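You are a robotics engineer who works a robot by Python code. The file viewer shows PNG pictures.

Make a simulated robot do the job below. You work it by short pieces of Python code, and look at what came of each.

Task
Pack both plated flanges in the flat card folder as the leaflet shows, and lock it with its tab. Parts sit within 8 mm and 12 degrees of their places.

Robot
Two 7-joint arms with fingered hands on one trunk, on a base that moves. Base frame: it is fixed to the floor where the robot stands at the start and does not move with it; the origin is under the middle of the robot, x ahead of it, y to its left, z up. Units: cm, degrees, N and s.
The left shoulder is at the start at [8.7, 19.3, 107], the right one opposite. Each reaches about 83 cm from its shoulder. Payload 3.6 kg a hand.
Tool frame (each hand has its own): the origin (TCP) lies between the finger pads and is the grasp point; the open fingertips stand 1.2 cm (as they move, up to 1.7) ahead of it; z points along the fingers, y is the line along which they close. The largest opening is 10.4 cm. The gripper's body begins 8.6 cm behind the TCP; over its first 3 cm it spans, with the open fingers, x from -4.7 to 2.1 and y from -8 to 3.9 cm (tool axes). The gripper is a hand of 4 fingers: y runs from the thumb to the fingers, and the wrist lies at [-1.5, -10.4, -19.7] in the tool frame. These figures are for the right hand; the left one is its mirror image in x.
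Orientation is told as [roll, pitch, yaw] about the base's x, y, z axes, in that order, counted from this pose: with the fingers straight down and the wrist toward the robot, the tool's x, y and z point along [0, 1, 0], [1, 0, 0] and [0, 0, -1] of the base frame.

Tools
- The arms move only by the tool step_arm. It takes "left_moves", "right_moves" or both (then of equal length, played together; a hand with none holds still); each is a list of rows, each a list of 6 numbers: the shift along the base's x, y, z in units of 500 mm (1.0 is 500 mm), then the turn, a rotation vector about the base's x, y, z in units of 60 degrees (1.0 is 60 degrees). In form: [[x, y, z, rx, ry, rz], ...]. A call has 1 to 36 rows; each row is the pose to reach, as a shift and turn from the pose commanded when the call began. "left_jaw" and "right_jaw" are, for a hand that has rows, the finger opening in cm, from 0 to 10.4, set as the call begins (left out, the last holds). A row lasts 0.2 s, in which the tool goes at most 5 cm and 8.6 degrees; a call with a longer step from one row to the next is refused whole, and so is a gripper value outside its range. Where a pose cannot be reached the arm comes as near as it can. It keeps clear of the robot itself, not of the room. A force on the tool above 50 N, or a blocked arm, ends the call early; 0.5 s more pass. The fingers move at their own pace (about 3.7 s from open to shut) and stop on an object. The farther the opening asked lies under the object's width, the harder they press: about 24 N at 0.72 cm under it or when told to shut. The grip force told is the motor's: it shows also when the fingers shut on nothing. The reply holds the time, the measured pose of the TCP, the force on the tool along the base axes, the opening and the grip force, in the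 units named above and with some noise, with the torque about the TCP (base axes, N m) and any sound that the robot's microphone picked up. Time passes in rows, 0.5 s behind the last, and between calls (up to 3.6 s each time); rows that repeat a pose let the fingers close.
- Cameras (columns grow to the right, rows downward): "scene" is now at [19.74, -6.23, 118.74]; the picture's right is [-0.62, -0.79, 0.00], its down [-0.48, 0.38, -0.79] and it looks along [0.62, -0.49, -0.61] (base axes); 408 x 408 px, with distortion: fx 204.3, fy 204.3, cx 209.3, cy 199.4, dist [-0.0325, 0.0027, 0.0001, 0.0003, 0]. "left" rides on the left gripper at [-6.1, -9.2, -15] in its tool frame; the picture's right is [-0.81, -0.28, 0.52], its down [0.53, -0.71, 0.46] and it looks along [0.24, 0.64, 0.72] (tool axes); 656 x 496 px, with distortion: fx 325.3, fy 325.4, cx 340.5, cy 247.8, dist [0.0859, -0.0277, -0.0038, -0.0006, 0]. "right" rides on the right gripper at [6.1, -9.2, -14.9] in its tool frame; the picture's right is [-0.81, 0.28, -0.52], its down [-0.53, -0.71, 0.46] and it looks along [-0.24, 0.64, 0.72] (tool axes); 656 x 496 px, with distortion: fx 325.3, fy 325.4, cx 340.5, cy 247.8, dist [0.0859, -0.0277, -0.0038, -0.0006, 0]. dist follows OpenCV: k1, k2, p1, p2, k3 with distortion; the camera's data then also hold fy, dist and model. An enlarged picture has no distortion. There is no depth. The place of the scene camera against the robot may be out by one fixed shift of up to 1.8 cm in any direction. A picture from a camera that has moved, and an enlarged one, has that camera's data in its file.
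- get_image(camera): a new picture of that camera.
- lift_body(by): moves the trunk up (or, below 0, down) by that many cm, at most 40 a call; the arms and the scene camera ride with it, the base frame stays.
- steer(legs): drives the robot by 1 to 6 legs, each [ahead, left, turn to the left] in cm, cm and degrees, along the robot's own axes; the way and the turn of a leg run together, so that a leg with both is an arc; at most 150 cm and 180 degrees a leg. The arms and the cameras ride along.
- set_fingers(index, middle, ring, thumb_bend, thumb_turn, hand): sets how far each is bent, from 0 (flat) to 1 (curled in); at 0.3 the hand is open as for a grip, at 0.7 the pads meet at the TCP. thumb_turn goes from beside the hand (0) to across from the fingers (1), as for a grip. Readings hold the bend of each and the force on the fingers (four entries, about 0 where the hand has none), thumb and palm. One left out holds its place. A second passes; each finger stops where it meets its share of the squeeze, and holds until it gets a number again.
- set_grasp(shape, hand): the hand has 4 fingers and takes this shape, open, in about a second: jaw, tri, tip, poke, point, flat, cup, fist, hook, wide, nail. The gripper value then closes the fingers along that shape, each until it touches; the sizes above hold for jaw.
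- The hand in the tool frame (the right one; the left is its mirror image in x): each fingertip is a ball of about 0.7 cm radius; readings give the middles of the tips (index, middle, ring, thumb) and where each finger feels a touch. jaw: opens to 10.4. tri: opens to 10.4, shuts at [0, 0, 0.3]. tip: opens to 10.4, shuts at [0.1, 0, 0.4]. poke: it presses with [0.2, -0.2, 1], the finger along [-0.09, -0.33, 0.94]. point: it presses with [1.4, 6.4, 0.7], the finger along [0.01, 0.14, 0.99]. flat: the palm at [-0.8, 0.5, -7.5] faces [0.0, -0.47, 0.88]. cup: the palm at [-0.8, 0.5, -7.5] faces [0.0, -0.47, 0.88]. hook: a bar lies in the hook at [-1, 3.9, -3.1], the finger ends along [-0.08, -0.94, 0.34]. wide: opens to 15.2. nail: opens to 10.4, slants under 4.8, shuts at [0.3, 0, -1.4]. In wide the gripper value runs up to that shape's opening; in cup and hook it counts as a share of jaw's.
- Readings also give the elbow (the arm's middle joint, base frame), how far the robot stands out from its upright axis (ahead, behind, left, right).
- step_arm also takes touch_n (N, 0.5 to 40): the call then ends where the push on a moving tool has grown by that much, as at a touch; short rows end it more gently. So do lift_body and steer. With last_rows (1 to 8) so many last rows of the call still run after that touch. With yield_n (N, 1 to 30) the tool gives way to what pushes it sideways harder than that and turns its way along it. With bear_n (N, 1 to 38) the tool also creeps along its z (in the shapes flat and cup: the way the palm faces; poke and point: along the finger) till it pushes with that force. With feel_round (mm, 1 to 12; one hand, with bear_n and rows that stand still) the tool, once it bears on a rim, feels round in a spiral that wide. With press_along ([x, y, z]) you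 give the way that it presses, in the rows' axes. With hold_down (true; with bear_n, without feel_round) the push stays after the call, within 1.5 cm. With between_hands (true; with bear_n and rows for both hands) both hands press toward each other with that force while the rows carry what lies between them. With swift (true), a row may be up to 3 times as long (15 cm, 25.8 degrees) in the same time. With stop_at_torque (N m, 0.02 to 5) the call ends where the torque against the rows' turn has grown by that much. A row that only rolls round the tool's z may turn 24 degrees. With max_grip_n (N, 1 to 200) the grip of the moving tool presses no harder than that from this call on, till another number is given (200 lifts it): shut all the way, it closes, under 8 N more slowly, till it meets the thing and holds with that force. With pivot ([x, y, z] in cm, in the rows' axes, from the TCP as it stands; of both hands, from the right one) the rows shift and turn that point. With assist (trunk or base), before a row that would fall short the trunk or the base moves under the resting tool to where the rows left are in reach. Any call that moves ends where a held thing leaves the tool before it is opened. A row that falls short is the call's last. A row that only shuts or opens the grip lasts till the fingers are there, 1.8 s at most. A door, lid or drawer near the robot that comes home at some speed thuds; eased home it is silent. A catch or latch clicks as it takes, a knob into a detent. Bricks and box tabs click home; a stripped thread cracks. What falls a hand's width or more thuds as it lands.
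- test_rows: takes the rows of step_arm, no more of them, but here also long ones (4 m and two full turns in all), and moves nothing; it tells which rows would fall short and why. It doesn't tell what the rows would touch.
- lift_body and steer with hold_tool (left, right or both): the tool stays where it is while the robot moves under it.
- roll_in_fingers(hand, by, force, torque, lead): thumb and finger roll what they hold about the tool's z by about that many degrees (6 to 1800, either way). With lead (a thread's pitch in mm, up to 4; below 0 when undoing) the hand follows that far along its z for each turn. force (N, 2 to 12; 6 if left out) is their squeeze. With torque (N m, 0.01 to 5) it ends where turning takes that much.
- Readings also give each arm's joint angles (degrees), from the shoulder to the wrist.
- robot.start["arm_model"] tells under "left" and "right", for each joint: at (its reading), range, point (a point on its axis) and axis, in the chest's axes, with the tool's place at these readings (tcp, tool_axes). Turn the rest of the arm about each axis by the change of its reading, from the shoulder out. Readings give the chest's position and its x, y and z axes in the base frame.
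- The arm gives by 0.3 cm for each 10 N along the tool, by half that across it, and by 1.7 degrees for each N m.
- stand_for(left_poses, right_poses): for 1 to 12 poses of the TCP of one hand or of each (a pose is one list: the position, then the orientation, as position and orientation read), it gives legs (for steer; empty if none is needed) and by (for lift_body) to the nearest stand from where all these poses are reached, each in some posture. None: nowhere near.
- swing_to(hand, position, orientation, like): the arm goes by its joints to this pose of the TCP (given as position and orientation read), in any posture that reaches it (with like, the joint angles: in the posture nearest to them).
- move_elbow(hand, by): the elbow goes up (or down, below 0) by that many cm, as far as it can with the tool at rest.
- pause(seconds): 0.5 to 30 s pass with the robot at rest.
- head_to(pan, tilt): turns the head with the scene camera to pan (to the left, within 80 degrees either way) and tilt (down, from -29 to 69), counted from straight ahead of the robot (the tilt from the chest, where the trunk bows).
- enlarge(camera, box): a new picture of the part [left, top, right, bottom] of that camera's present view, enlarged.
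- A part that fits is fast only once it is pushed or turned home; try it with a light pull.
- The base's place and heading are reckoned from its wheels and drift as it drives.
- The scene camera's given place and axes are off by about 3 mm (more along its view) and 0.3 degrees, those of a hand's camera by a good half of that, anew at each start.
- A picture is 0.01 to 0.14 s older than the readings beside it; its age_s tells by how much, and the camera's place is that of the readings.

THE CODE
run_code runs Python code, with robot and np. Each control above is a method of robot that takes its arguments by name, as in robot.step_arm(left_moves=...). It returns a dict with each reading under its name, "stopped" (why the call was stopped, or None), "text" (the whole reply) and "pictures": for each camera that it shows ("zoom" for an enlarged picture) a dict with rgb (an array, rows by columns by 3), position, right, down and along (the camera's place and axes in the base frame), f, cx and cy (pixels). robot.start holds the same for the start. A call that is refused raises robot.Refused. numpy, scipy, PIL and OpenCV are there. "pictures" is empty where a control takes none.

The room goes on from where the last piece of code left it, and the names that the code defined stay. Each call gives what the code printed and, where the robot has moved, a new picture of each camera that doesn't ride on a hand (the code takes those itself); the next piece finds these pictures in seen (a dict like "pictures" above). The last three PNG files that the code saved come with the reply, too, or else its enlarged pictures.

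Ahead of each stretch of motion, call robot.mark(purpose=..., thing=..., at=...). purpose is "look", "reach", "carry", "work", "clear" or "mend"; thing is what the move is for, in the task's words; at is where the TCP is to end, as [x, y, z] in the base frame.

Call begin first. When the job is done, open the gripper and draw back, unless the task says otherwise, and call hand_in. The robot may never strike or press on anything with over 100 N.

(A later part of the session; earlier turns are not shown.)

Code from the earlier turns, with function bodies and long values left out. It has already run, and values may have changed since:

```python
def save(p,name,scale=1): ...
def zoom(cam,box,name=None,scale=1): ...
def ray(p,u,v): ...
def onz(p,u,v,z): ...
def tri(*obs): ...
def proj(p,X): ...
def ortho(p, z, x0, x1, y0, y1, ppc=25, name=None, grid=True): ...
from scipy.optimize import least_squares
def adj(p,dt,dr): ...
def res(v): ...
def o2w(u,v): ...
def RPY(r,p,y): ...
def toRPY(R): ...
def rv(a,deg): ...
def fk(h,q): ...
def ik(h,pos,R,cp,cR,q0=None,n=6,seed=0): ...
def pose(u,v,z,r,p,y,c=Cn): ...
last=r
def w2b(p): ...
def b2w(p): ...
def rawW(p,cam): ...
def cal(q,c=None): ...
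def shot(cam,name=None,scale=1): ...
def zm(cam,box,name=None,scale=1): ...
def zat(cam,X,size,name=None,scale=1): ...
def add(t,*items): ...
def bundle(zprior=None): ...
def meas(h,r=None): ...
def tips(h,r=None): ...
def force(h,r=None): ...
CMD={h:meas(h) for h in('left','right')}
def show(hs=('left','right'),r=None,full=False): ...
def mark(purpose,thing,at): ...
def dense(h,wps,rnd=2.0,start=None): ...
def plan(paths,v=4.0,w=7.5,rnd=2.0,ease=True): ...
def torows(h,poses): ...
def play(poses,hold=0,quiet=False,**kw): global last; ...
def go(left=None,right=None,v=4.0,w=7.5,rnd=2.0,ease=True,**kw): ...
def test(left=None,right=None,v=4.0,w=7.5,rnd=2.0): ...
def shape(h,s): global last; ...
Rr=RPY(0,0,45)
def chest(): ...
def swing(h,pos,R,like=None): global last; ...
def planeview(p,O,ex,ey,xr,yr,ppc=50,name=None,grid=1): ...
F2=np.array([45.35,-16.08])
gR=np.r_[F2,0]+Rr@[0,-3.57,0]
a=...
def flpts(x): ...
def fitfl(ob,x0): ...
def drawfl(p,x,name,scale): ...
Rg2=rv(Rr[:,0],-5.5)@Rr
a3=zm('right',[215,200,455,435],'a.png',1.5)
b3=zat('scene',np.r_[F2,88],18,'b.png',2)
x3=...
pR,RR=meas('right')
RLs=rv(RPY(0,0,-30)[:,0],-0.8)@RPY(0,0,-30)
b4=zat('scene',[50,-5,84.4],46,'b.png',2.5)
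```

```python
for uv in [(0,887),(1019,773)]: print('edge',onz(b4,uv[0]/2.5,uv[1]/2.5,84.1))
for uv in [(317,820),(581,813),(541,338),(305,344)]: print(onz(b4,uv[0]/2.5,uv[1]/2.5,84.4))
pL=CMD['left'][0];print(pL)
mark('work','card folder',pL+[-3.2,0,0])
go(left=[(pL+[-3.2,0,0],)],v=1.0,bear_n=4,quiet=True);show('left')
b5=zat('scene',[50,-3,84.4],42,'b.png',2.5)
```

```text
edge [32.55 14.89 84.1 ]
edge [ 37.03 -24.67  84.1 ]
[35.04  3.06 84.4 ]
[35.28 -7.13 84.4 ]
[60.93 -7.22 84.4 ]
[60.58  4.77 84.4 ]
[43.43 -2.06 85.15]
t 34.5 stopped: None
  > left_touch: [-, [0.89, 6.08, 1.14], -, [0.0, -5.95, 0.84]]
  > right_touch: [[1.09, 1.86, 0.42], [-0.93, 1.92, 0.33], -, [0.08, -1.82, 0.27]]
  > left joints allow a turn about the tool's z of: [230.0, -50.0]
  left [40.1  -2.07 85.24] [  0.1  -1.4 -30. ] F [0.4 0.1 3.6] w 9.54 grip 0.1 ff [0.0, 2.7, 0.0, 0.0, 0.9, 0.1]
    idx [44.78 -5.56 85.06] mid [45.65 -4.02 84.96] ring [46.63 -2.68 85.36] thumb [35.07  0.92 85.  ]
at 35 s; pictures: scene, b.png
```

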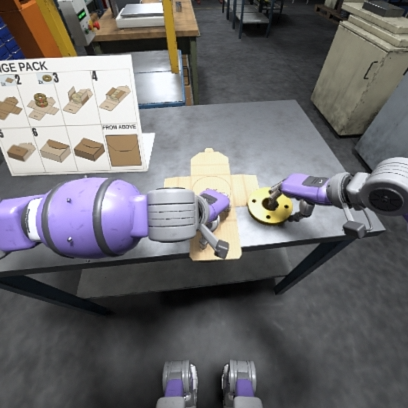

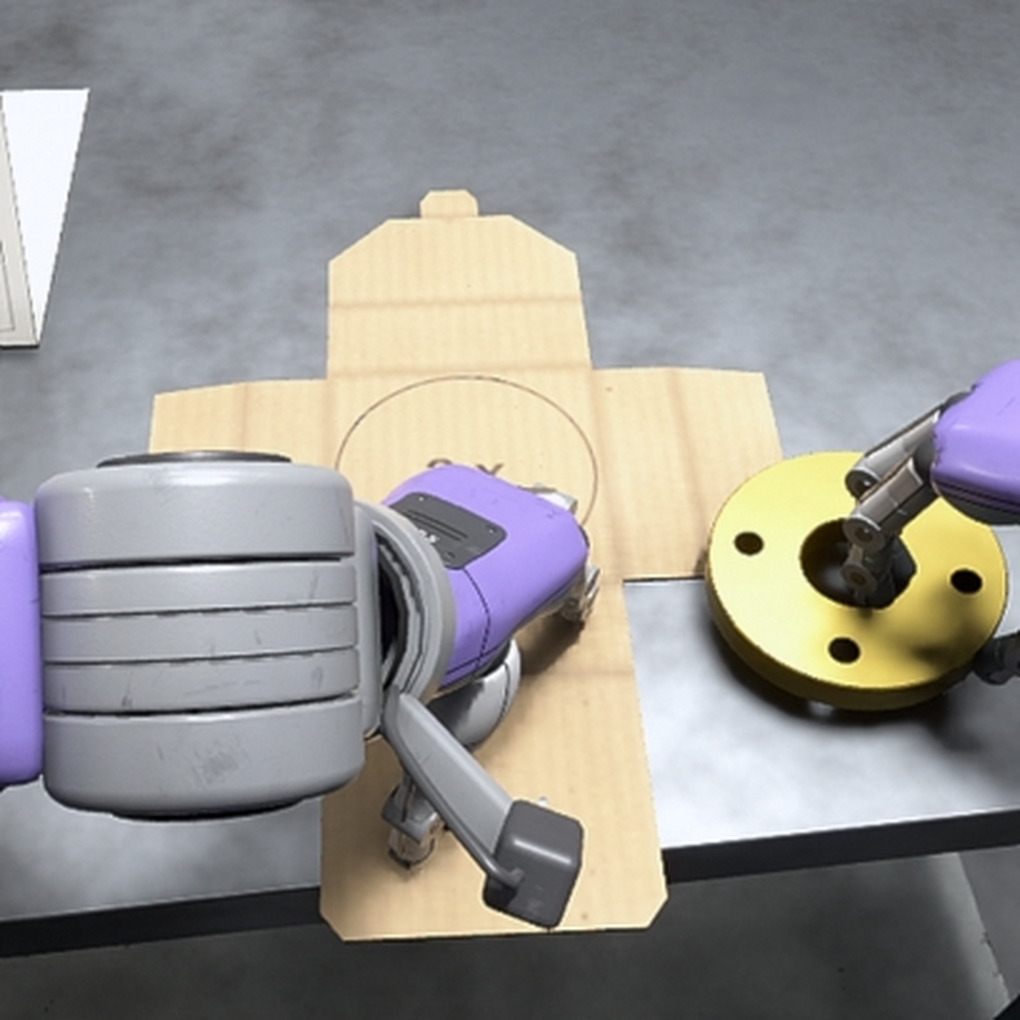

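```python
def fitfold(ob,z=84.4):
    A=np.array([m for m,_ in ob],float);B=np.array([w[:2] for _,w in ob])
    f=lambda x:((x[3]*A@rv([0,0,1],x[2])[:2,:2].T+x[:2])-B).ravel()
    s=least_squares(f,[52,-1,0,1.]);print('folder',s.x.round(3).tolist(),'res',np.abs(s.fun).max().round(2));return s.x
def px(p,s,uv,z): return onz(p,(uv[0]+.5)/s-.5,(uv[1]+.5)/s-.5,z)
FO=fitfold([(m,px(b5,2.5,uv,84.4)) for m,uv in [((5.75,6.02),(326,379)),((5.75,-6.02),(592,370)),((-5.75,-6.02),(624,579)),((-20.02,5.13),(345,939)),((-20.02,-5.13),(647,927)),((13.5,5.97),(329,263)),((13.5,-5.97),(576,255)),((16.45,3),(390,219)),((16.45,-3),(511,216)),((5.15,13.6),(155,395)),((5.15,-13.6),(764,374))]])
q=zm('scene',[72,175,132,235],'c.png',2)
F1=np.array([47.0,28.1]);Rl=RPY(0,0,-45);gL=np.r_[F1,0]+Rl@[0,-3.6,0]
pR,RR=meas('right');relF=RR.T@(x3[:3]-pR)
dyaw=(-45+FO[2])-x3[5]
Rp2=rv([0,0,1],dyaw)@rv(Rr[:,0],-1.5)@CMD['right'][1]
tR=np.r_[FO[:2],87.5]-Rp2@relF;tR[2]=88.0;print(dyaw,tR)
Lp=[([40.3,-1.5,88.5],[0,0,-31]),([43,18,92],[0,0,-40]),(gL+[0,0,88.6],Rl)]
Rp=[(CMD['right'][0]+[0.2,0.3,1.0],),(tR+[-1,-2,0.6],Rp2),(tR,Rp2)]
test(left=Lp,right=Rp,v=3)
mark('carry','plated flange',tR-[0,0,2.2])
go(left=Lp,right=Rp,v=3,quiet=True);show(full=True)
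a6=shot('right','a.png',1.5)
b6=zat('scene',np.r_[FO[:2],85],30,'b.png',2.5)
```

```text
folder [51.934, -1.283, 2.373, 0.995] res 0.12
-25.768587424846434 [48.36 -2.46 88.  ]
14 ['every row is in reach', 'left fingertips at the last pose, as now bent (base frame): [[61.4, -14.1, 88.3], [63.0, -13.6, 88.3], [64.7, -13.2, 88.6], [58.3, -3.1, 88.3]]', 'right fingertips at the last pose, as now bent (base frame): [[51.4, -39.3, 87.9], [51.3, -41.0, 87.9], [47.6, -42.2, 94.5], [46.7, -39.5, 87.4]]']
t 39.3 stopped: stopped in row 2 (right hand): the held thing left the tool; the commanded pose is now the measured one
  > left joints allow a turn about the tool's z of: [230.0, -50.0]
  > right joints allow a turn about the tool's z of: [130.0, -200.0]
  > stopped in row 2 (right hand): the held thing left the tool; the commanded pose is now the measured one
  left [40.36 -0.65 87.49] [ -0.1  -0.8 -30.9] F [-0.4  0.2  0.5] w 9.94 grip 0.1 ff [0.0, 0.0, 0.0, 0.0, 0.1, 0.0]
    idx [44.98 -4.21 87.25] mid [45.98 -2.75 87.14] ring [46.88 -1.36 87.54] thumb [35.24  2.4  87.21]
    q [81.9, 36.1, -83.9, 127.6, 28.2, -75.0, 60.9] elbow [ 28.8   34.77 105.96] jaw [0.3, 0.3, 0.3, 0.29, 0.97] [[-0.68, 5.79, 0.32], [1.09, 5.89, 0.43], [2.74, 5.96, 0.03], [-0.01, -5.97, 0.2]]
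  right [ 43.23 -17.3   88.14] [ 0.  -5.6 43. ] F [ 0.2 -0.1  0.6] w 0.63 grip 0.0 ff [0.0, 0.0, 0.0, 0.1, 0.1, 0.0]
    idx [ 43.48 -15.95  87.87] mid [ 44.58 -17.27  87.89] ring [ 44.04 -19.99  93.78] thumb [ 42.44 -18.09  87.73]
    q [44.6, 61.1, -36.0, 124.4, 56.9, -52.4, 5.0] elbow [ 13.59 -45.94 105.93] tri [0.67, 0.68, 0.95, 0.68, 1.0] [[0.82, 1.07, 0.38], [-0.9, 0.98, 0.35], [-2.52, -0.68, -5.73], [-0.04, -1.15, 0.3]]
at 39 s; pictures: scene, c.png, a.png, b.png
```

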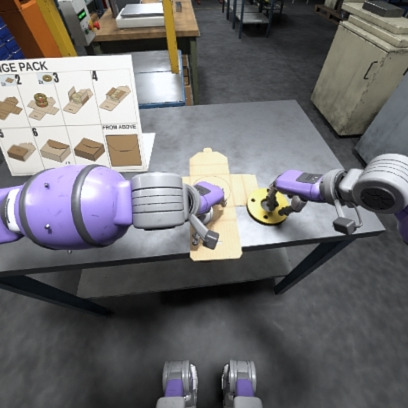

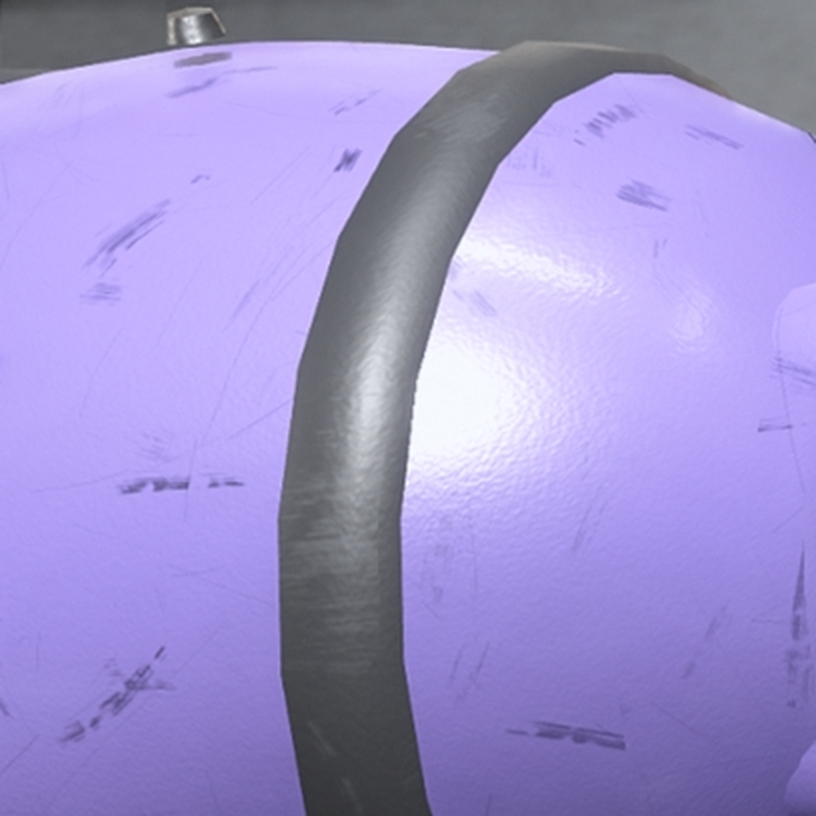

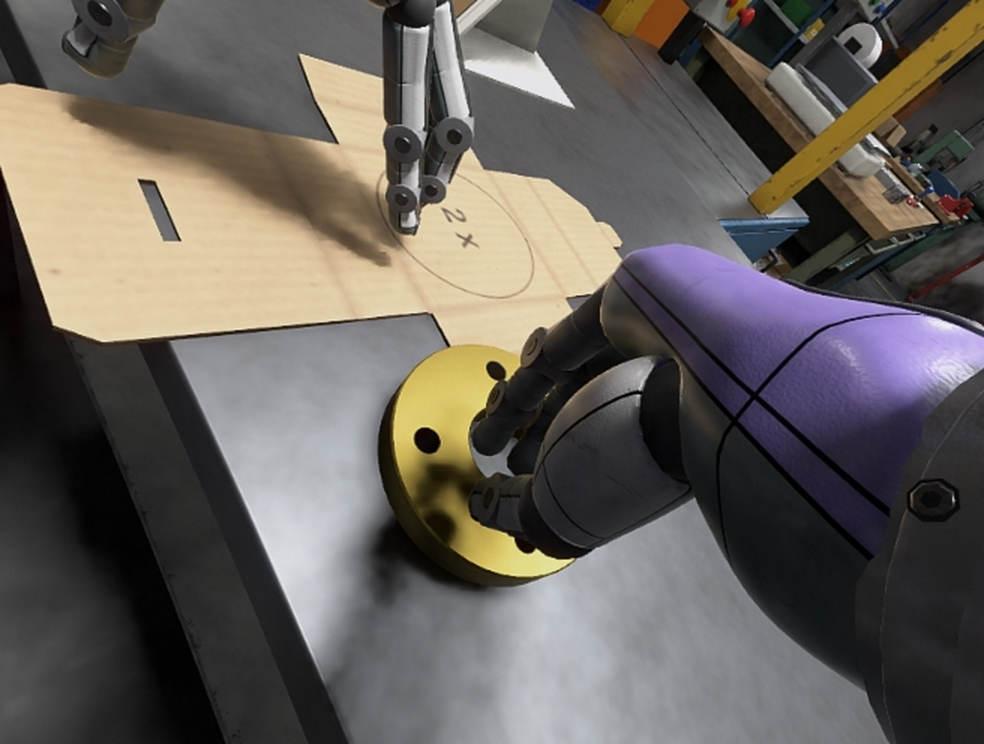

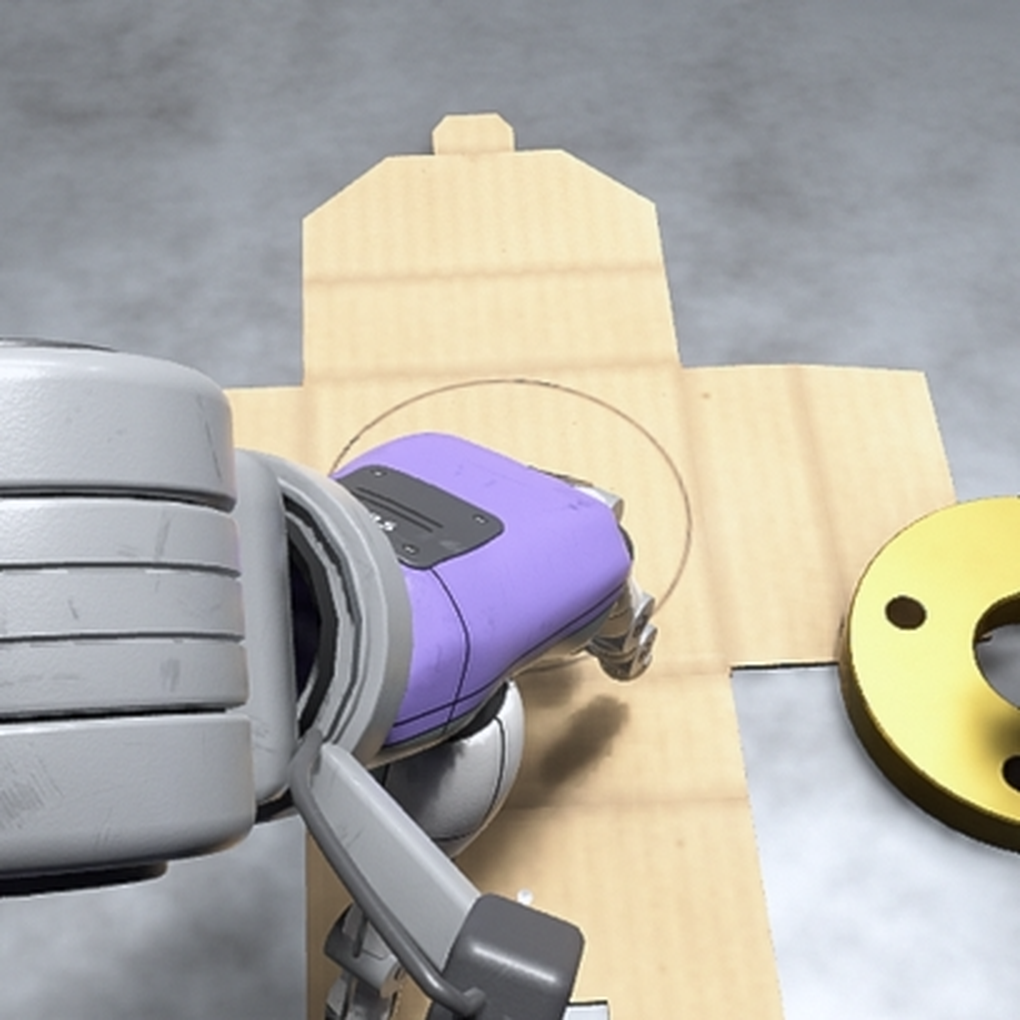

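```python
b7=zat('scene',[45.5,-16,86],18,'b.png',2)
a7=zm('right',[215,200,455,435],'a.png',1.5)
cp,cR=chest();q0=np.array(last['right_joint angles'])
def tilted(c,yaw,phi,zb,lift=0):
    # TCP pose for a flange of centre c (bottom at zb) tilted about its far bottom edge
    R=RPY(0,0,yaw);e=np.r_[c[:2],zb]+5.5*R[:,1];T=rv(R[:,0],phi)
    return e+T@(R@[0,-9.1,-1.25])+[0,0,lift],T@R
for c in ([45.5,-16],[52,-1.3]):
  for yaw in (0,20,45,70,90,110):
    s=''
    for phi in (30,45,55,65):
        p,R=tilted(c,yaw,phi,84.2,1);o=ik('right',p,R,cp,cR,q0,n=1)[0]
        s+=' | %d: %.1f m%d j6 %d el%d'%(phi,o[0],o[1],o[2][5],o[3][2])
    print(c,yaw,s)
```

```text
[45.5, -16] 0  | 30: 0.0 m26 j6 -88 el112 | 45: 0.0 m22 j6 -92 el115 | 55: 0.0 m20 j6 -94 el117 | 65: 0.0 m13 j6 -101 el117
[45.5, -16] 20  | 30: 0.0 m30 j6 -84 el113 | 45: 0.0 m25 j6 -89 el117 | 55: 0.0 m20 j6 -94 el119 | 65: 0.0 m12 j6 -102 el118
[45.5, -16] 45  | 30: 0.0 m36 j6 -78 el115 | 45: 0.0 m27 j6 -87 el119 | 55: 0.0 m21 j6 -93 el120 | 65: 0.0 m14 j6 -100 el119
[45.5, -16] 70  | 30: 0.0 m36 j6 -78 el115 | 45: 0.0 m28 j6 -86 el119 | 55: 0.0 m22 j6 -92 el120 | 65: 0.0 m17 j6 -97 el121
[45.5, -16] 90  | 30: 0.0 m35 j6 -79 el116 | 45: 0.0 m28 j6 -86 el119 | 55: 0.0 m24 j6 -90 el121 | 65: 0.0 m20 j6 -94 el122
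[45.5, -16] 110  | 30: 0.0 m34 j6 -80 el116 | 45: 0.0 m29 j6 -85 el119 | 55: 0.0 m25 j6 -89 el121 | 65: 0.0 m18 j6 -96 el121
[52, -1.3] 0  | 30: 0.0 m23 j6 -91 el111 | 45: 0.0 m21 j6 -93 el115 | 55: 0.1 m9 j6 -102 el116 | 65: 4.1 m8 j6 -106 el116
[52, -1.3] 20  | 30: 0.0 m33 j6 -81 el115 | 45: 0.0 m23 j6 -91 el116 | 55: 1.0 m8 j6 -101 el116 | 65: 5.1 m8 j6 -106 el116
[52, -1.3] 45  | 30: 0.0 m36 j6 -78 el115 | 45: 0.0 m23 j6 -91 el117 | 55: 0.8 m3 j6 -100 el116 | 65: 4.7 m2 j6 -104 el116
[52, -1.3] 70  | 30: 0.0 m36 j6 -78 el115 | 45: 0.0 m24 j6 -89 el117 | 55: 0.0 m9 j6 -98 el116 | 65: 2.5 m0 j6 -105 el116
[52, -1.3] 90  | 30: 0.0 m34 j6 -80 el115 | 45: 0.0 m25 j6 -88 el118 | 55: 0.0 m15 j6 -95 el118 | 65: 0.0 m1 j6 -103 el116
[52, -1.3] 110  | 30: 0.0 m30 j6 -84 el114 | 45: 0.0 m25 j6 -89 el117 | 55: 0.0 m20 j6 -91 el119 | 65: 0.0 m12 j6 -97 el118
at 39 s; pictures: b.png, a.png
```

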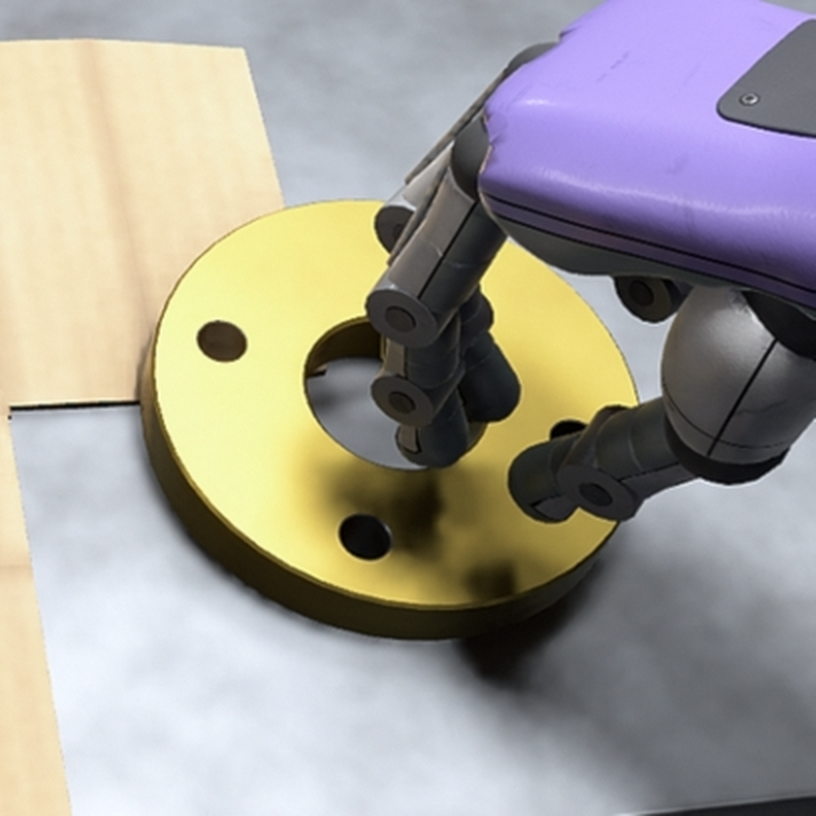

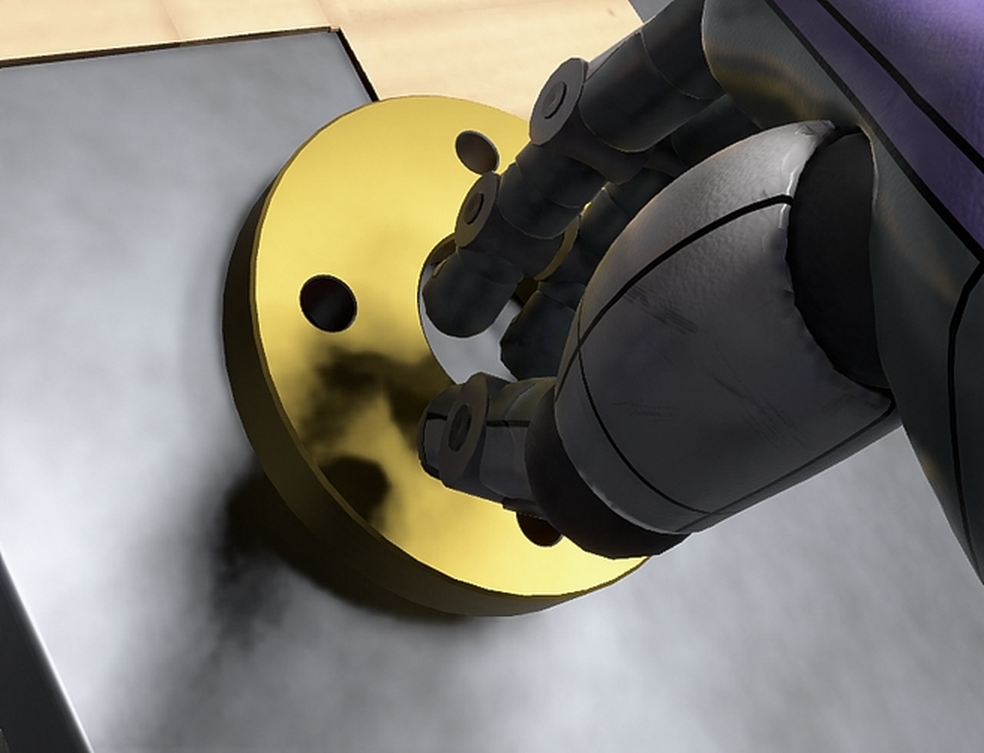

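```python
def fitfl2(ob,x0,sd):
    x0=np.array(x0,float)
    f=lambda x:np.concatenate([(proj(p,flpts(x)[0][k])[0]-(np.array(uv)+.5)/s+.5) for p,s,k,uv in ob]+[(x-x0)/sd])
    s=least_squares(f,x0);print('fit',s.x,'rms',np.sqrt(np.mean(s.fun**2)).round(2));return s.x
x7=fitfl2([(a7,1.5,1,(477,152)),(a7,1.5,2,(328,303)),(b7,2,1,(222,341)),(b7,2,2,(365,536))],[45.3,-16,85.92,1.0,-2.1,-17],np.array([5,5,.05,.5,.5,20]))
F2=x7[:2]
Rg=rv(Rr[:,0],-4.5)@Rr
gR=np.r_[F2,0]+Rr@[0,-3.6,0]
mark('mend','plated flange',gR+[0,0,85.45])
Lp=[([41,4,90],[0,0,-30]),([43,18,91],[0,0,-25]),(np.r_[F1,89]+RPY(0,0,-20)@[0,-3.6,0],[0,0,-20])]
go(left=Lp,right=[(gR+[0,0,87.8],Rg)],v=3.5,right_jaw=5.8,quiet=True);show(full=True)
a8=zm('right',[215,200,455,435],'a.png',1.5)
b8=zat('scene',[45.5,-16,86],18,'b.png',2)
c8=zat('left',np.r_[F1,85.7],16,'c.png',1.5)
```

```text
fit [ 46.06 -16.07  85.83   0.58  -2.3  -18.92] rms 0.87
t 42.0 stopped: None
  > left joints allow a turn about the tool's z of: [190.0, -140.0]
  > right joints allow a turn about the tool's z of: [90.0, -190.0]
  left [43.48 29.35 89.12] [ -0.1  -0.1 -20. ] F [-1.1 -0.7  0.1] w 9.95 grip 0.1 ff [0.1, 0.1, 0.0, 0.1, 0.1, 0.0]
    idx [48.69 26.73 88.81] mid [49.39 28.36 88.7 ] ring [50.02 29.89 89.1 ] thumb [37.91 31.41 88.9 ]
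    q [79.6, 84.3, -76.3, 122.1, 57.0, -39.7, 30.2] elbow [ 11.11  49.67 117.66] jaw [0.3, 0.3, 0.3, 0.29, 0.97] [[-0.68, 5.79, 0.32], [1.09, 5.89, 0.43], [2.74, 5.96, 0.03], [0.03, -5.94, 0.21]]
  right [ 43.59 -18.59  87.75] [-0.1 -4.5 44.9] F [-0.2 -1.1  0.3] w 5.79 grip 0.0 ff [0.0, 0.1, 0.0, 0.1, 0.0, 0.0]
    idx [ 45.45 -15.47  87.56] mid [ 46.76 -16.59  87.68] ring [ 44.6  -21.13  93.23] thumb [ 40.98 -21.16  87.25]
    q [45.5, 62.5, -36.2, 122.2, 61.5, -51.7, -0.1] elbow [ 13.85 -46.74 106.52] tri [0.48, 0.48, 0.95, 0.47, 1.0] [[0.9, 3.49, 0.46], [-0.82, 3.64, 0.36], [-2.52, -0.65, -5.54], [0.03, -3.69, 0.21]]
at 42 s; pictures: scene, a.png, b.png, c.png
```

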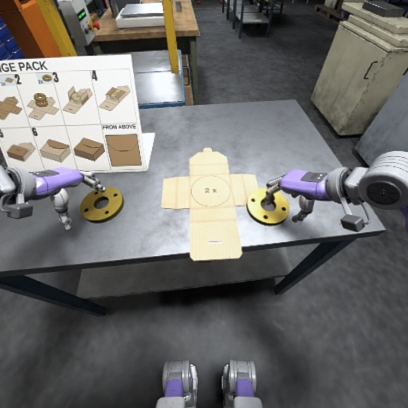

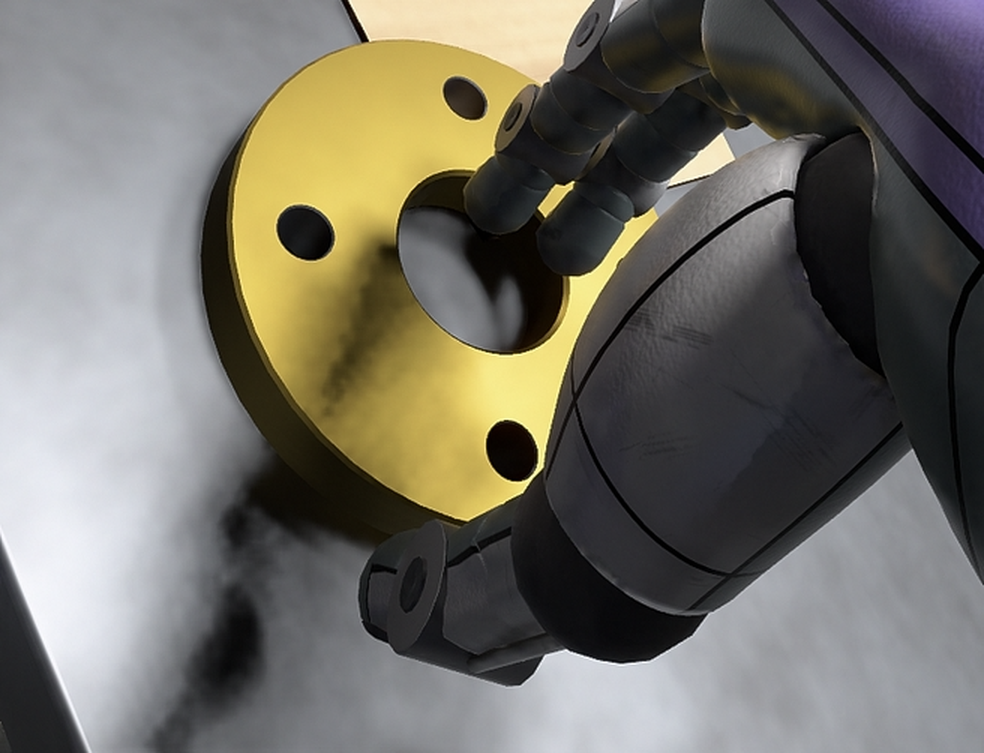

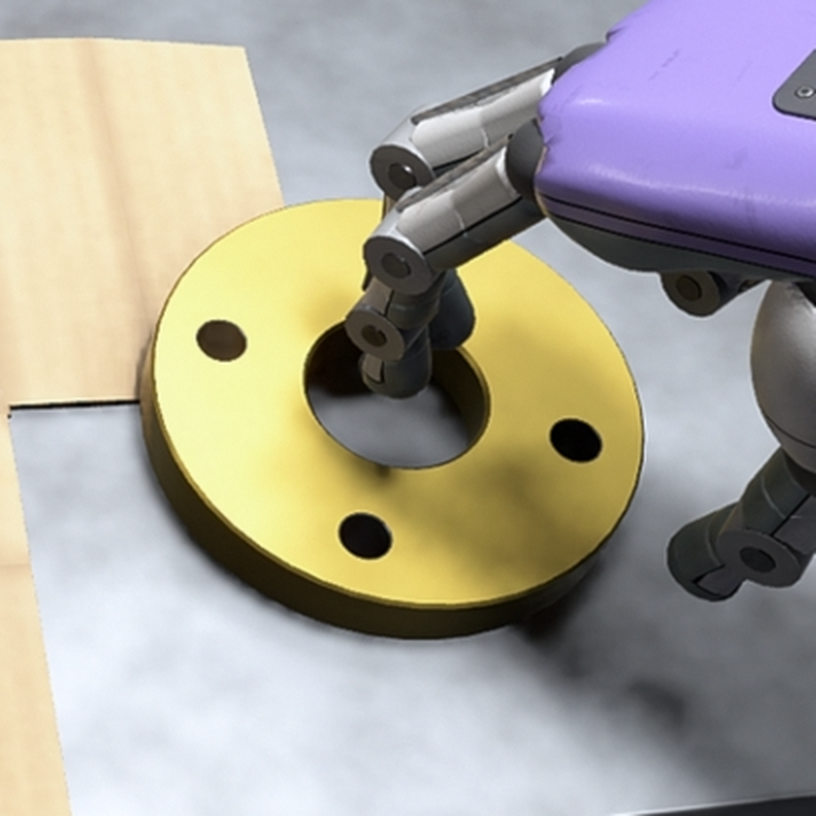

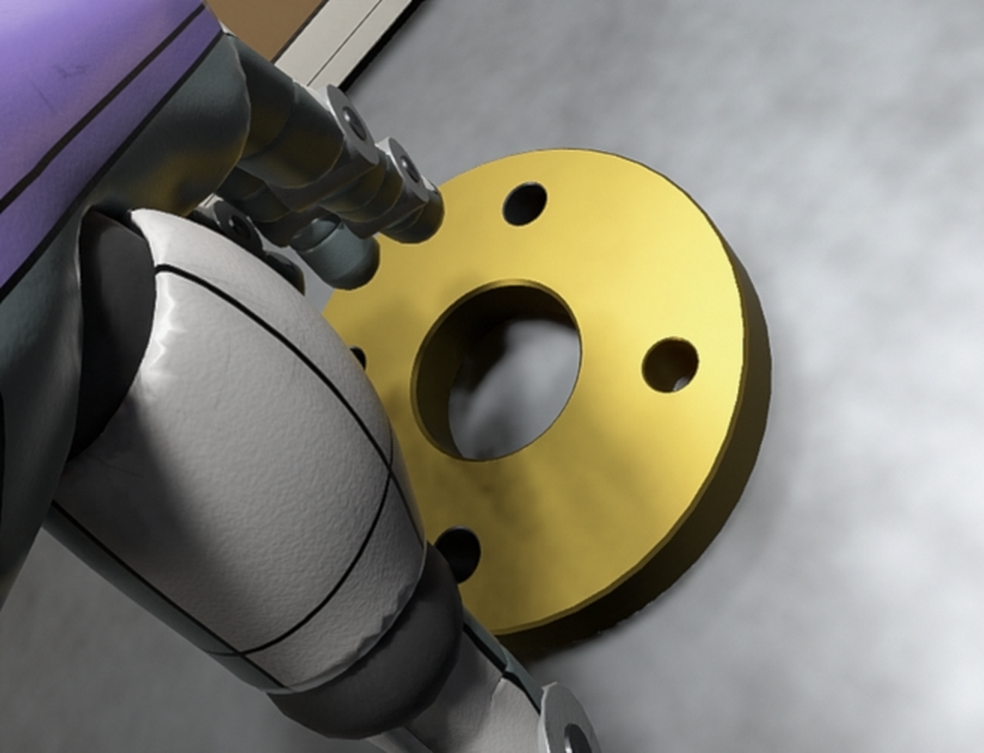

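```python
x8=fitfl2([(a8,1.5,1,(465,98)),(a8,1.5,2,(305,232)),(a8,1.5,3,(512,450)),(b8,2,1,(222,340)),(b8,2,2,(365,535)),(b8,2,3,(576,440))],x7,np.array([5,5,.3,2,2,20]))
F2=x8[:2];gR=np.r_[F2,0]+Rr@[0,-3.62,0];Rg=rv(Rr[:,0],-2.5)@Rr
pg=gR+[0,0,85.28]
def arc(p,R,e,axis,phis,lift=0):
    return [(e+rv(axis,f)@(p-e)+[0,0,l],rv(axis,f)@R) for f,l in zip(phis,np.broadcast_to(lift,len(phis)))]
e=np.r_[F2,84.45]+5.5*Rr[:,1]
up=arc(pg,Rg,e,Rr[:,0],[8,16,24,32,40,48,56],[.2,.2,.2,.2,.2,.3,1.0])
print([np.round(toRPY(u[1])) for u in up][-1],up[-1][0])
mark('reach','plated flange',pg)
go(right=[(pg,Rg)],v=1.0,quiet=True);show('right')
if force('right')[2]<4:
    go(right=[(pg,Rg)],right_jaw=0,hold=3,quiet=True);show('right',full=True)
    a=zm('right',[215,200,455,435],'a.png',1.5)
    test(right=up,v=1.2,w=6,rnd=0.5)
```

```text
fit [ 46.22 -16.06  85.76   1.11  -1.94 -19.03] rms 0.95
[ 0. 54. 45.] [ 46.99 -15.29  93.47]
t 43.3 stopped: None
  > right_touch: [-, [-1.13, 5.28, -0.3], -, -]
  > right joints allow a turn about the tool's z of: [90.0, -190.0]
  right [ 43.63 -18.61  85.33] [-0.1 -2.3 44.8] F [-1.3 -0.2  2.9] w 5.81 grip 0.1 ff [0.1, 2.6, 0.0, 0.0, 0.0, 0.1]
    idx [ 45.49 -15.5   85.01] mid [ 46.8  -16.62  85.12] ring [ 44.78 -21.    90.84] thumb [ 41.   -21.18  84.97]
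t 45.8 stopped: None
  > left_mean force: [0.01, -0.07, 0.1]
  > right_mean force: [-1.11, -0.1, 2.32]
  > right_touch: [[0.97, 1.82, 0.46], [-1.08, 2.02, 0.3], -, [-0.03, -1.85, 0.39]]
  > right joints allow a turn about the tool's z of: [90.0, -190.0]
  right [ 43.7  -18.57  85.23] [ 0.1 -2.1 44.9] F [-2.2 -1.4  2.1] w 2.95 grip 23.9 ff [11.2, 11.0, 0.1, 0.0, 26.3, 0.0]
    idx [ 44.68 -16.4   84.89] mid [ 46.13 -17.57  85.07] ring [ 44.9  -20.93  91.66] thumb [ 42.03 -20.18  84.83]
    q [45.9, 59.7, -38.4, 118.8, 59.8, -52.9, -1.6] elbow [ 14.27 -45.51 104.68] tri [0.59, 0.57, 1.0, 0.58, 1.0] [[0.85, 2.21, 0.42], [-1.0, 2.42, 0.25], [-2.5, -0.58, -6.46], [0.04, -2.34, 0.31]]
12 ['every row is in reach', 'right fingertips at the last pose, as now bent (base frame): [[42.9, -49.8, 91.4], [43.6, -51.3, 91.3], [47.6, -51.7, 97.7], [40.7, -51.4, 95.1]]']
at 46 s; pictures: scene, a.png
```

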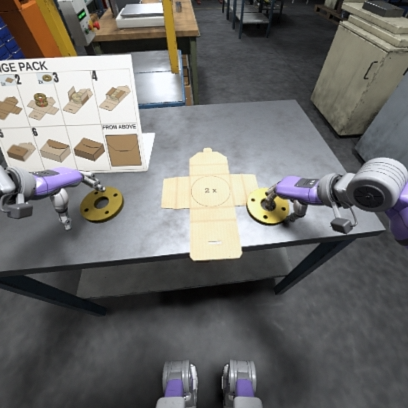

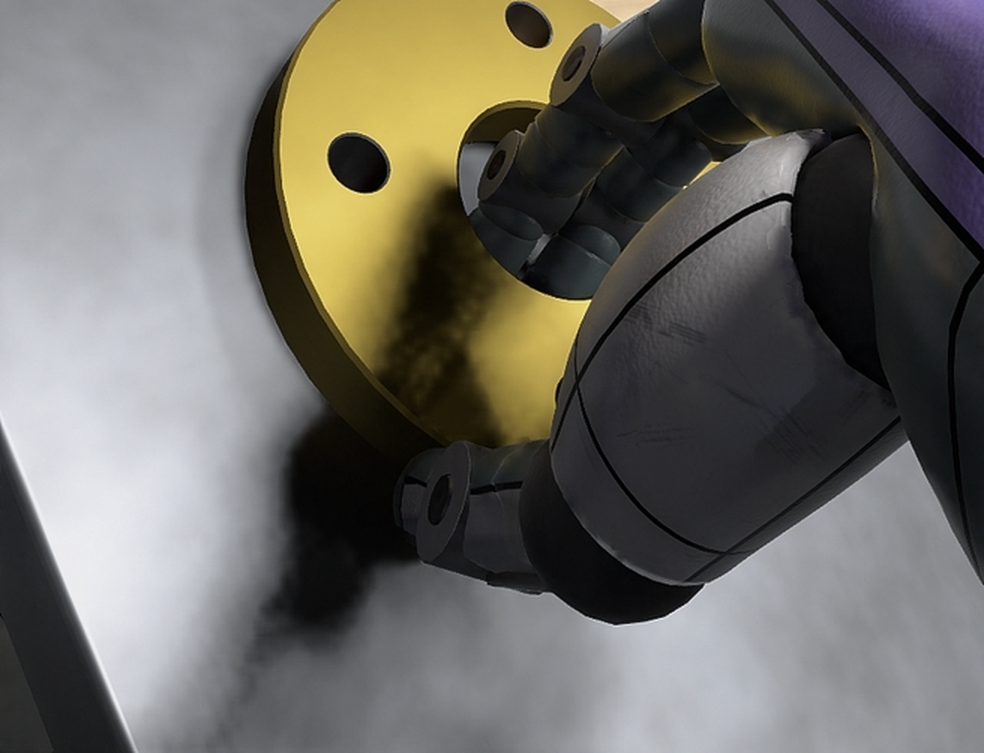

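```python
mark('carry','plated flange',up[-1][0])
go(right=up,v=1.2,w=6,rnd=0.5,quiet=True);show('right',full=True);print(last['right_wrist_torque'])
a9=zm('right',[215,200,455,435],'a.png',1.5)
b9=zat('scene',[50,-6,86],40,'b.png',2.5)
c9=shot('left','c.png',1.5)
```

```text
t 48.8 stopped: None
  > right_touch: [[0.97, 2.03, 0.37], [-0.96, 2.28, 0.45], -, [0.07, -1.46, 0.33]]
  > right joints allow a turn about the tool's z of: [110.0, -60.0]
  right [ 47.02 -15.25  93.33] [-0.2 53.7 44.6] F [-0.4  0.  -9.7] w 2.9 grip 24.2 ff [14.9, 15.0, 0.0, 0.0, 20.4, 0.0]
    idx [ 47.2  -13.92  91.09] mid [ 48.44 -15.05  90.93] ring [ 52.24 -13.52  97.64] thumb [ 46.13 -16.23  94.77]
    q [97.2, 24.0, -74.5, 77.6, 74.1, -110.9, 6.2] elbow [ 34.37 -29.55 112.33] tri [0.56, 0.55, 1.0, 0.59, 1.0] [[0.82, 2.44, 0.46], [-0.85, 2.62, 0.49], [-2.46, -0.55, -6.52], [-0.07, -1.94, 0.21]]
[-0.09, 0.18, 0.01]
at 49 s; pictures: scene, a.png, b.png, c.png
```

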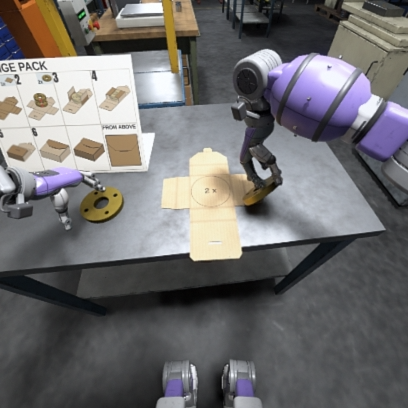

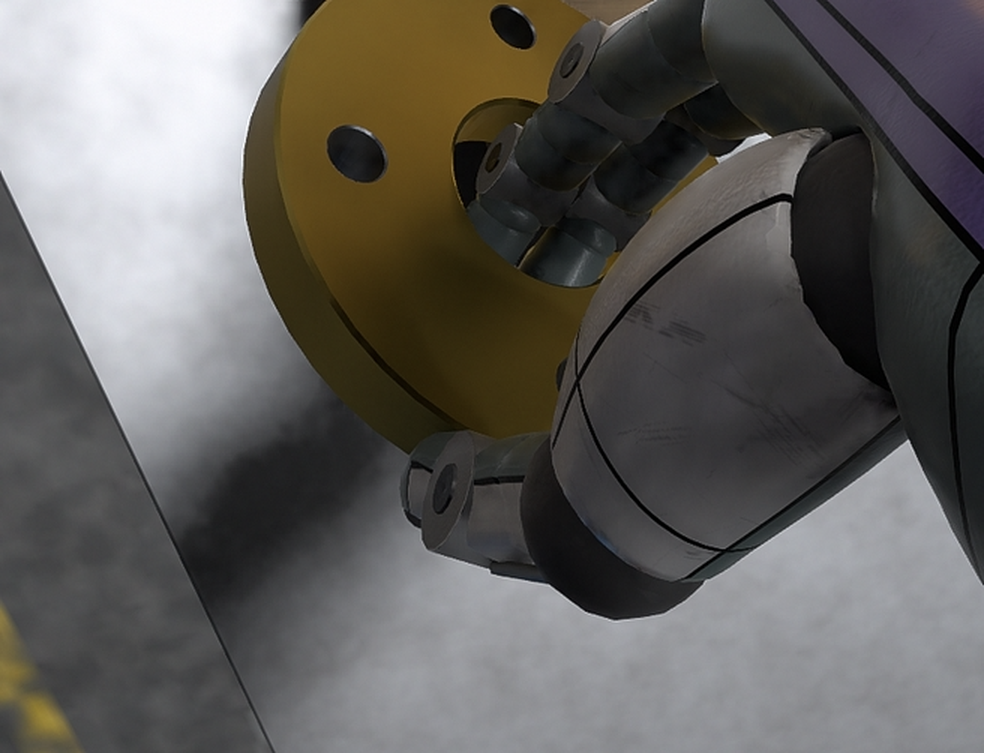

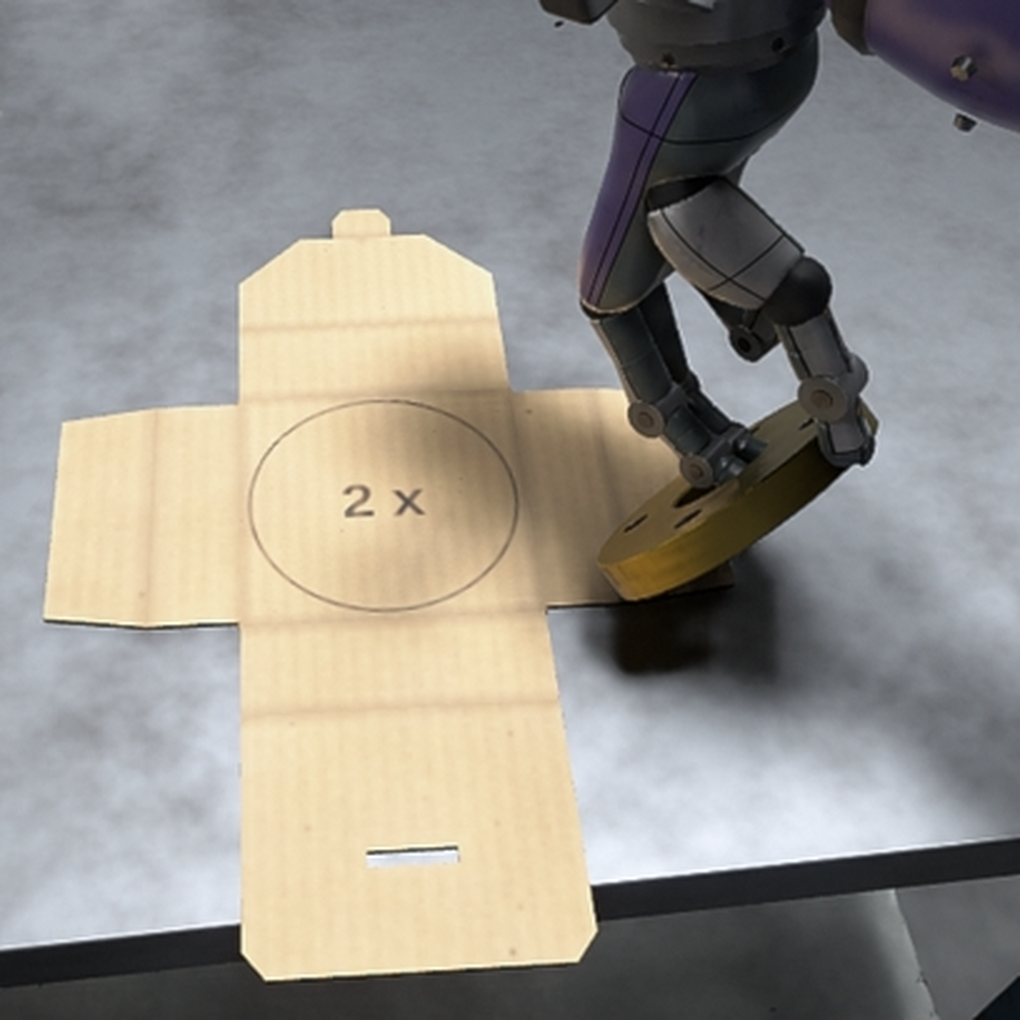

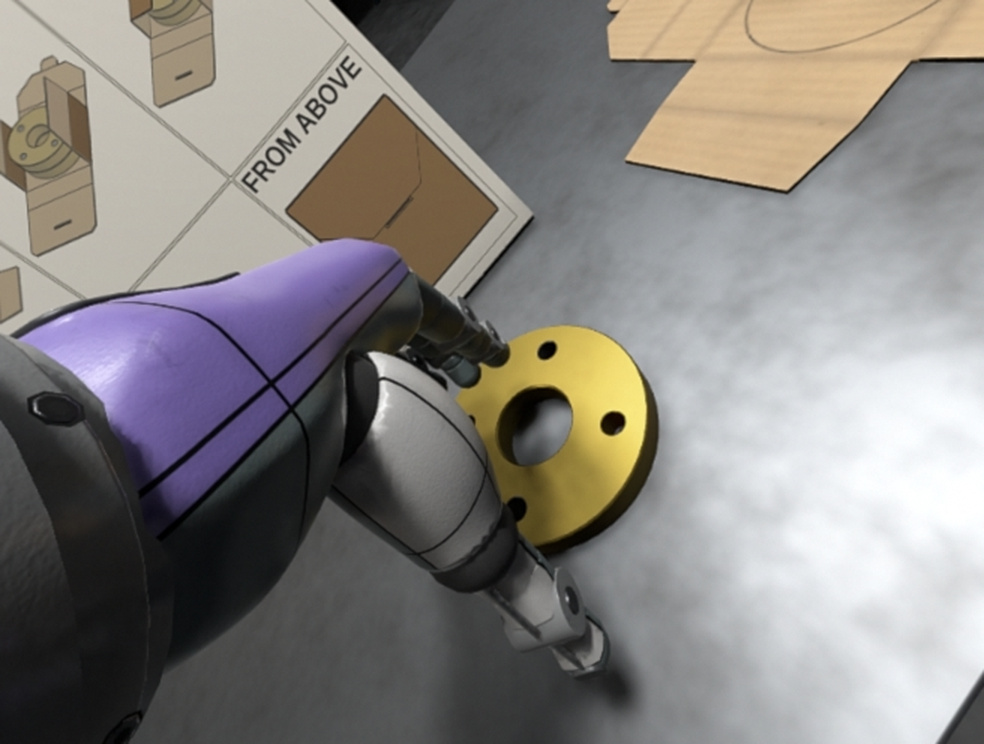

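```python
FO=fitfold([(m,px(b9,2.5,uv,84.4)) for m,uv in [((5.75,6.02),(239,405)),((5.75,-6.02),(510,392)),((-5.75,-6.02),(547,605)),((-5.75,6.02),(240,622)),((-20.02,5.13),(266,979)),((-20.02,-5.13),(580,961)),((13.5,5.97),(239,286)),((13.5,-5.97),(491,274)),((16.45,3),(301,240)),((16.45,-3),(424,234)),((5.15,13.6),(63,424)),((-5.15,13.6),(44,618))]])
print([px(c9,1.5,uv,84.4) for uv in [(626,159),(789,188)]],[FO[:2]+rv([0,0,1],FO[2])[:2,:2]@m for m in [(5.15,13.55),(-5.15,13.55)]])
yaw2=45+(45+FO[2]+19.0);Ry=RPY(0,0,yaw2)
pf=np.r_[FO[:2],85.62]+Ry@[0,-3.7,0];Rf=rv(Ry[:,0],-1.5)@Ry;ef=np.r_[FO[:2],84.4]+5.5*Ry[:,1]
hov=arc(pf,Rf,ef,Ry[:,0],[53],[1.0])[0]
p0,R0_=CMD['right']
mid=((p0+hov[0])/2+[-1.5,0,0.6],rv([0,0,1],(yaw2-45)/2)@rv(Rr[:,0],-2)@R0_)
dn=arc(pf,Rf,ef,Ry[:,0],[46,38,30,22,14,7,0],[.4,.2,.2,.2,.2,.2,0])
print(yaw2,hov[0]);test(right=[mid,hov]+dn,v=1.8,w=6,rnd=0.5)
```

```text
folder [51.987, -1.075, 3.326, 0.993] res 0.14
[array([56.48, 12.56, 84.4 ]), array([46.33, 11.94, 84.4 ])] [array([56.34, 12.75]), array([46.06, 12.15])]
112.32591768439899 [51.63 -0.21 93.48]
23 ['every row is in reach', 'right fingertips at the last pose, as now bent (base frame): [[52.1, -41.5, 85.2], [53.7, -41.4, 85.1], [55.2, -44.8, 92.1], [52.6, -45.9, 85.3]]']
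at 49 s; pictures: scene
```

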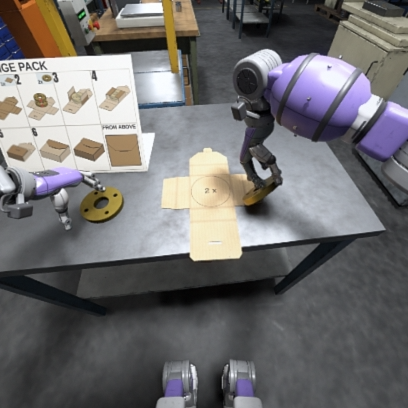

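```python
mark('carry','plated flange',pf)
go(right=[mid,hov],v=1.8,w=6.5,rnd=2,quiet=True);show('right',full=True);print(last['right_wrist_torque'])
a10=shot('right','a.png',1.6)
b10=zat('scene',[52,-1,87],26,'b.png',2.5)
```

```text
t 51.8 stopped: None
  > right_touch: [[0.99, 2.08, 0.35], [-0.98, 2.31, 0.4], -, [-0.02, -1.52, 0.33]]
  > right joints allow a turn about the tool's z of: [140.0, -40.0]
  right [51.68 -0.17 93.23] [ -0.5  51.4 112. ] F [ -0.1  -0.7 -10.3] w 2.9 grip 23.6 ff [15.3, 15.4, 0.1, 0.0, 20.1, 0.0]
    idx [50.49  0.59 91.03] mid [51.92  1.26 91.01] ring [52.12  5.15 97.74] thumb [52.26 -1.42 94.62]
    q [107.1, 1.2, -91.6, 70.7, 73.2, -96.3, -42.6] elbow [ 36.73 -17.39 115.91] tri [0.57, 0.55, 1.0, 0.59, 1.0] [[0.82, 2.44, 0.46], [-0.76, 2.51, 0.42], [-2.46, -0.55, -6.52], [-0.07, -1.94, 0.21]]
[-0.17, -0.01, 0.02]
at 52 s; pictures: scene, a.png, b.png
```

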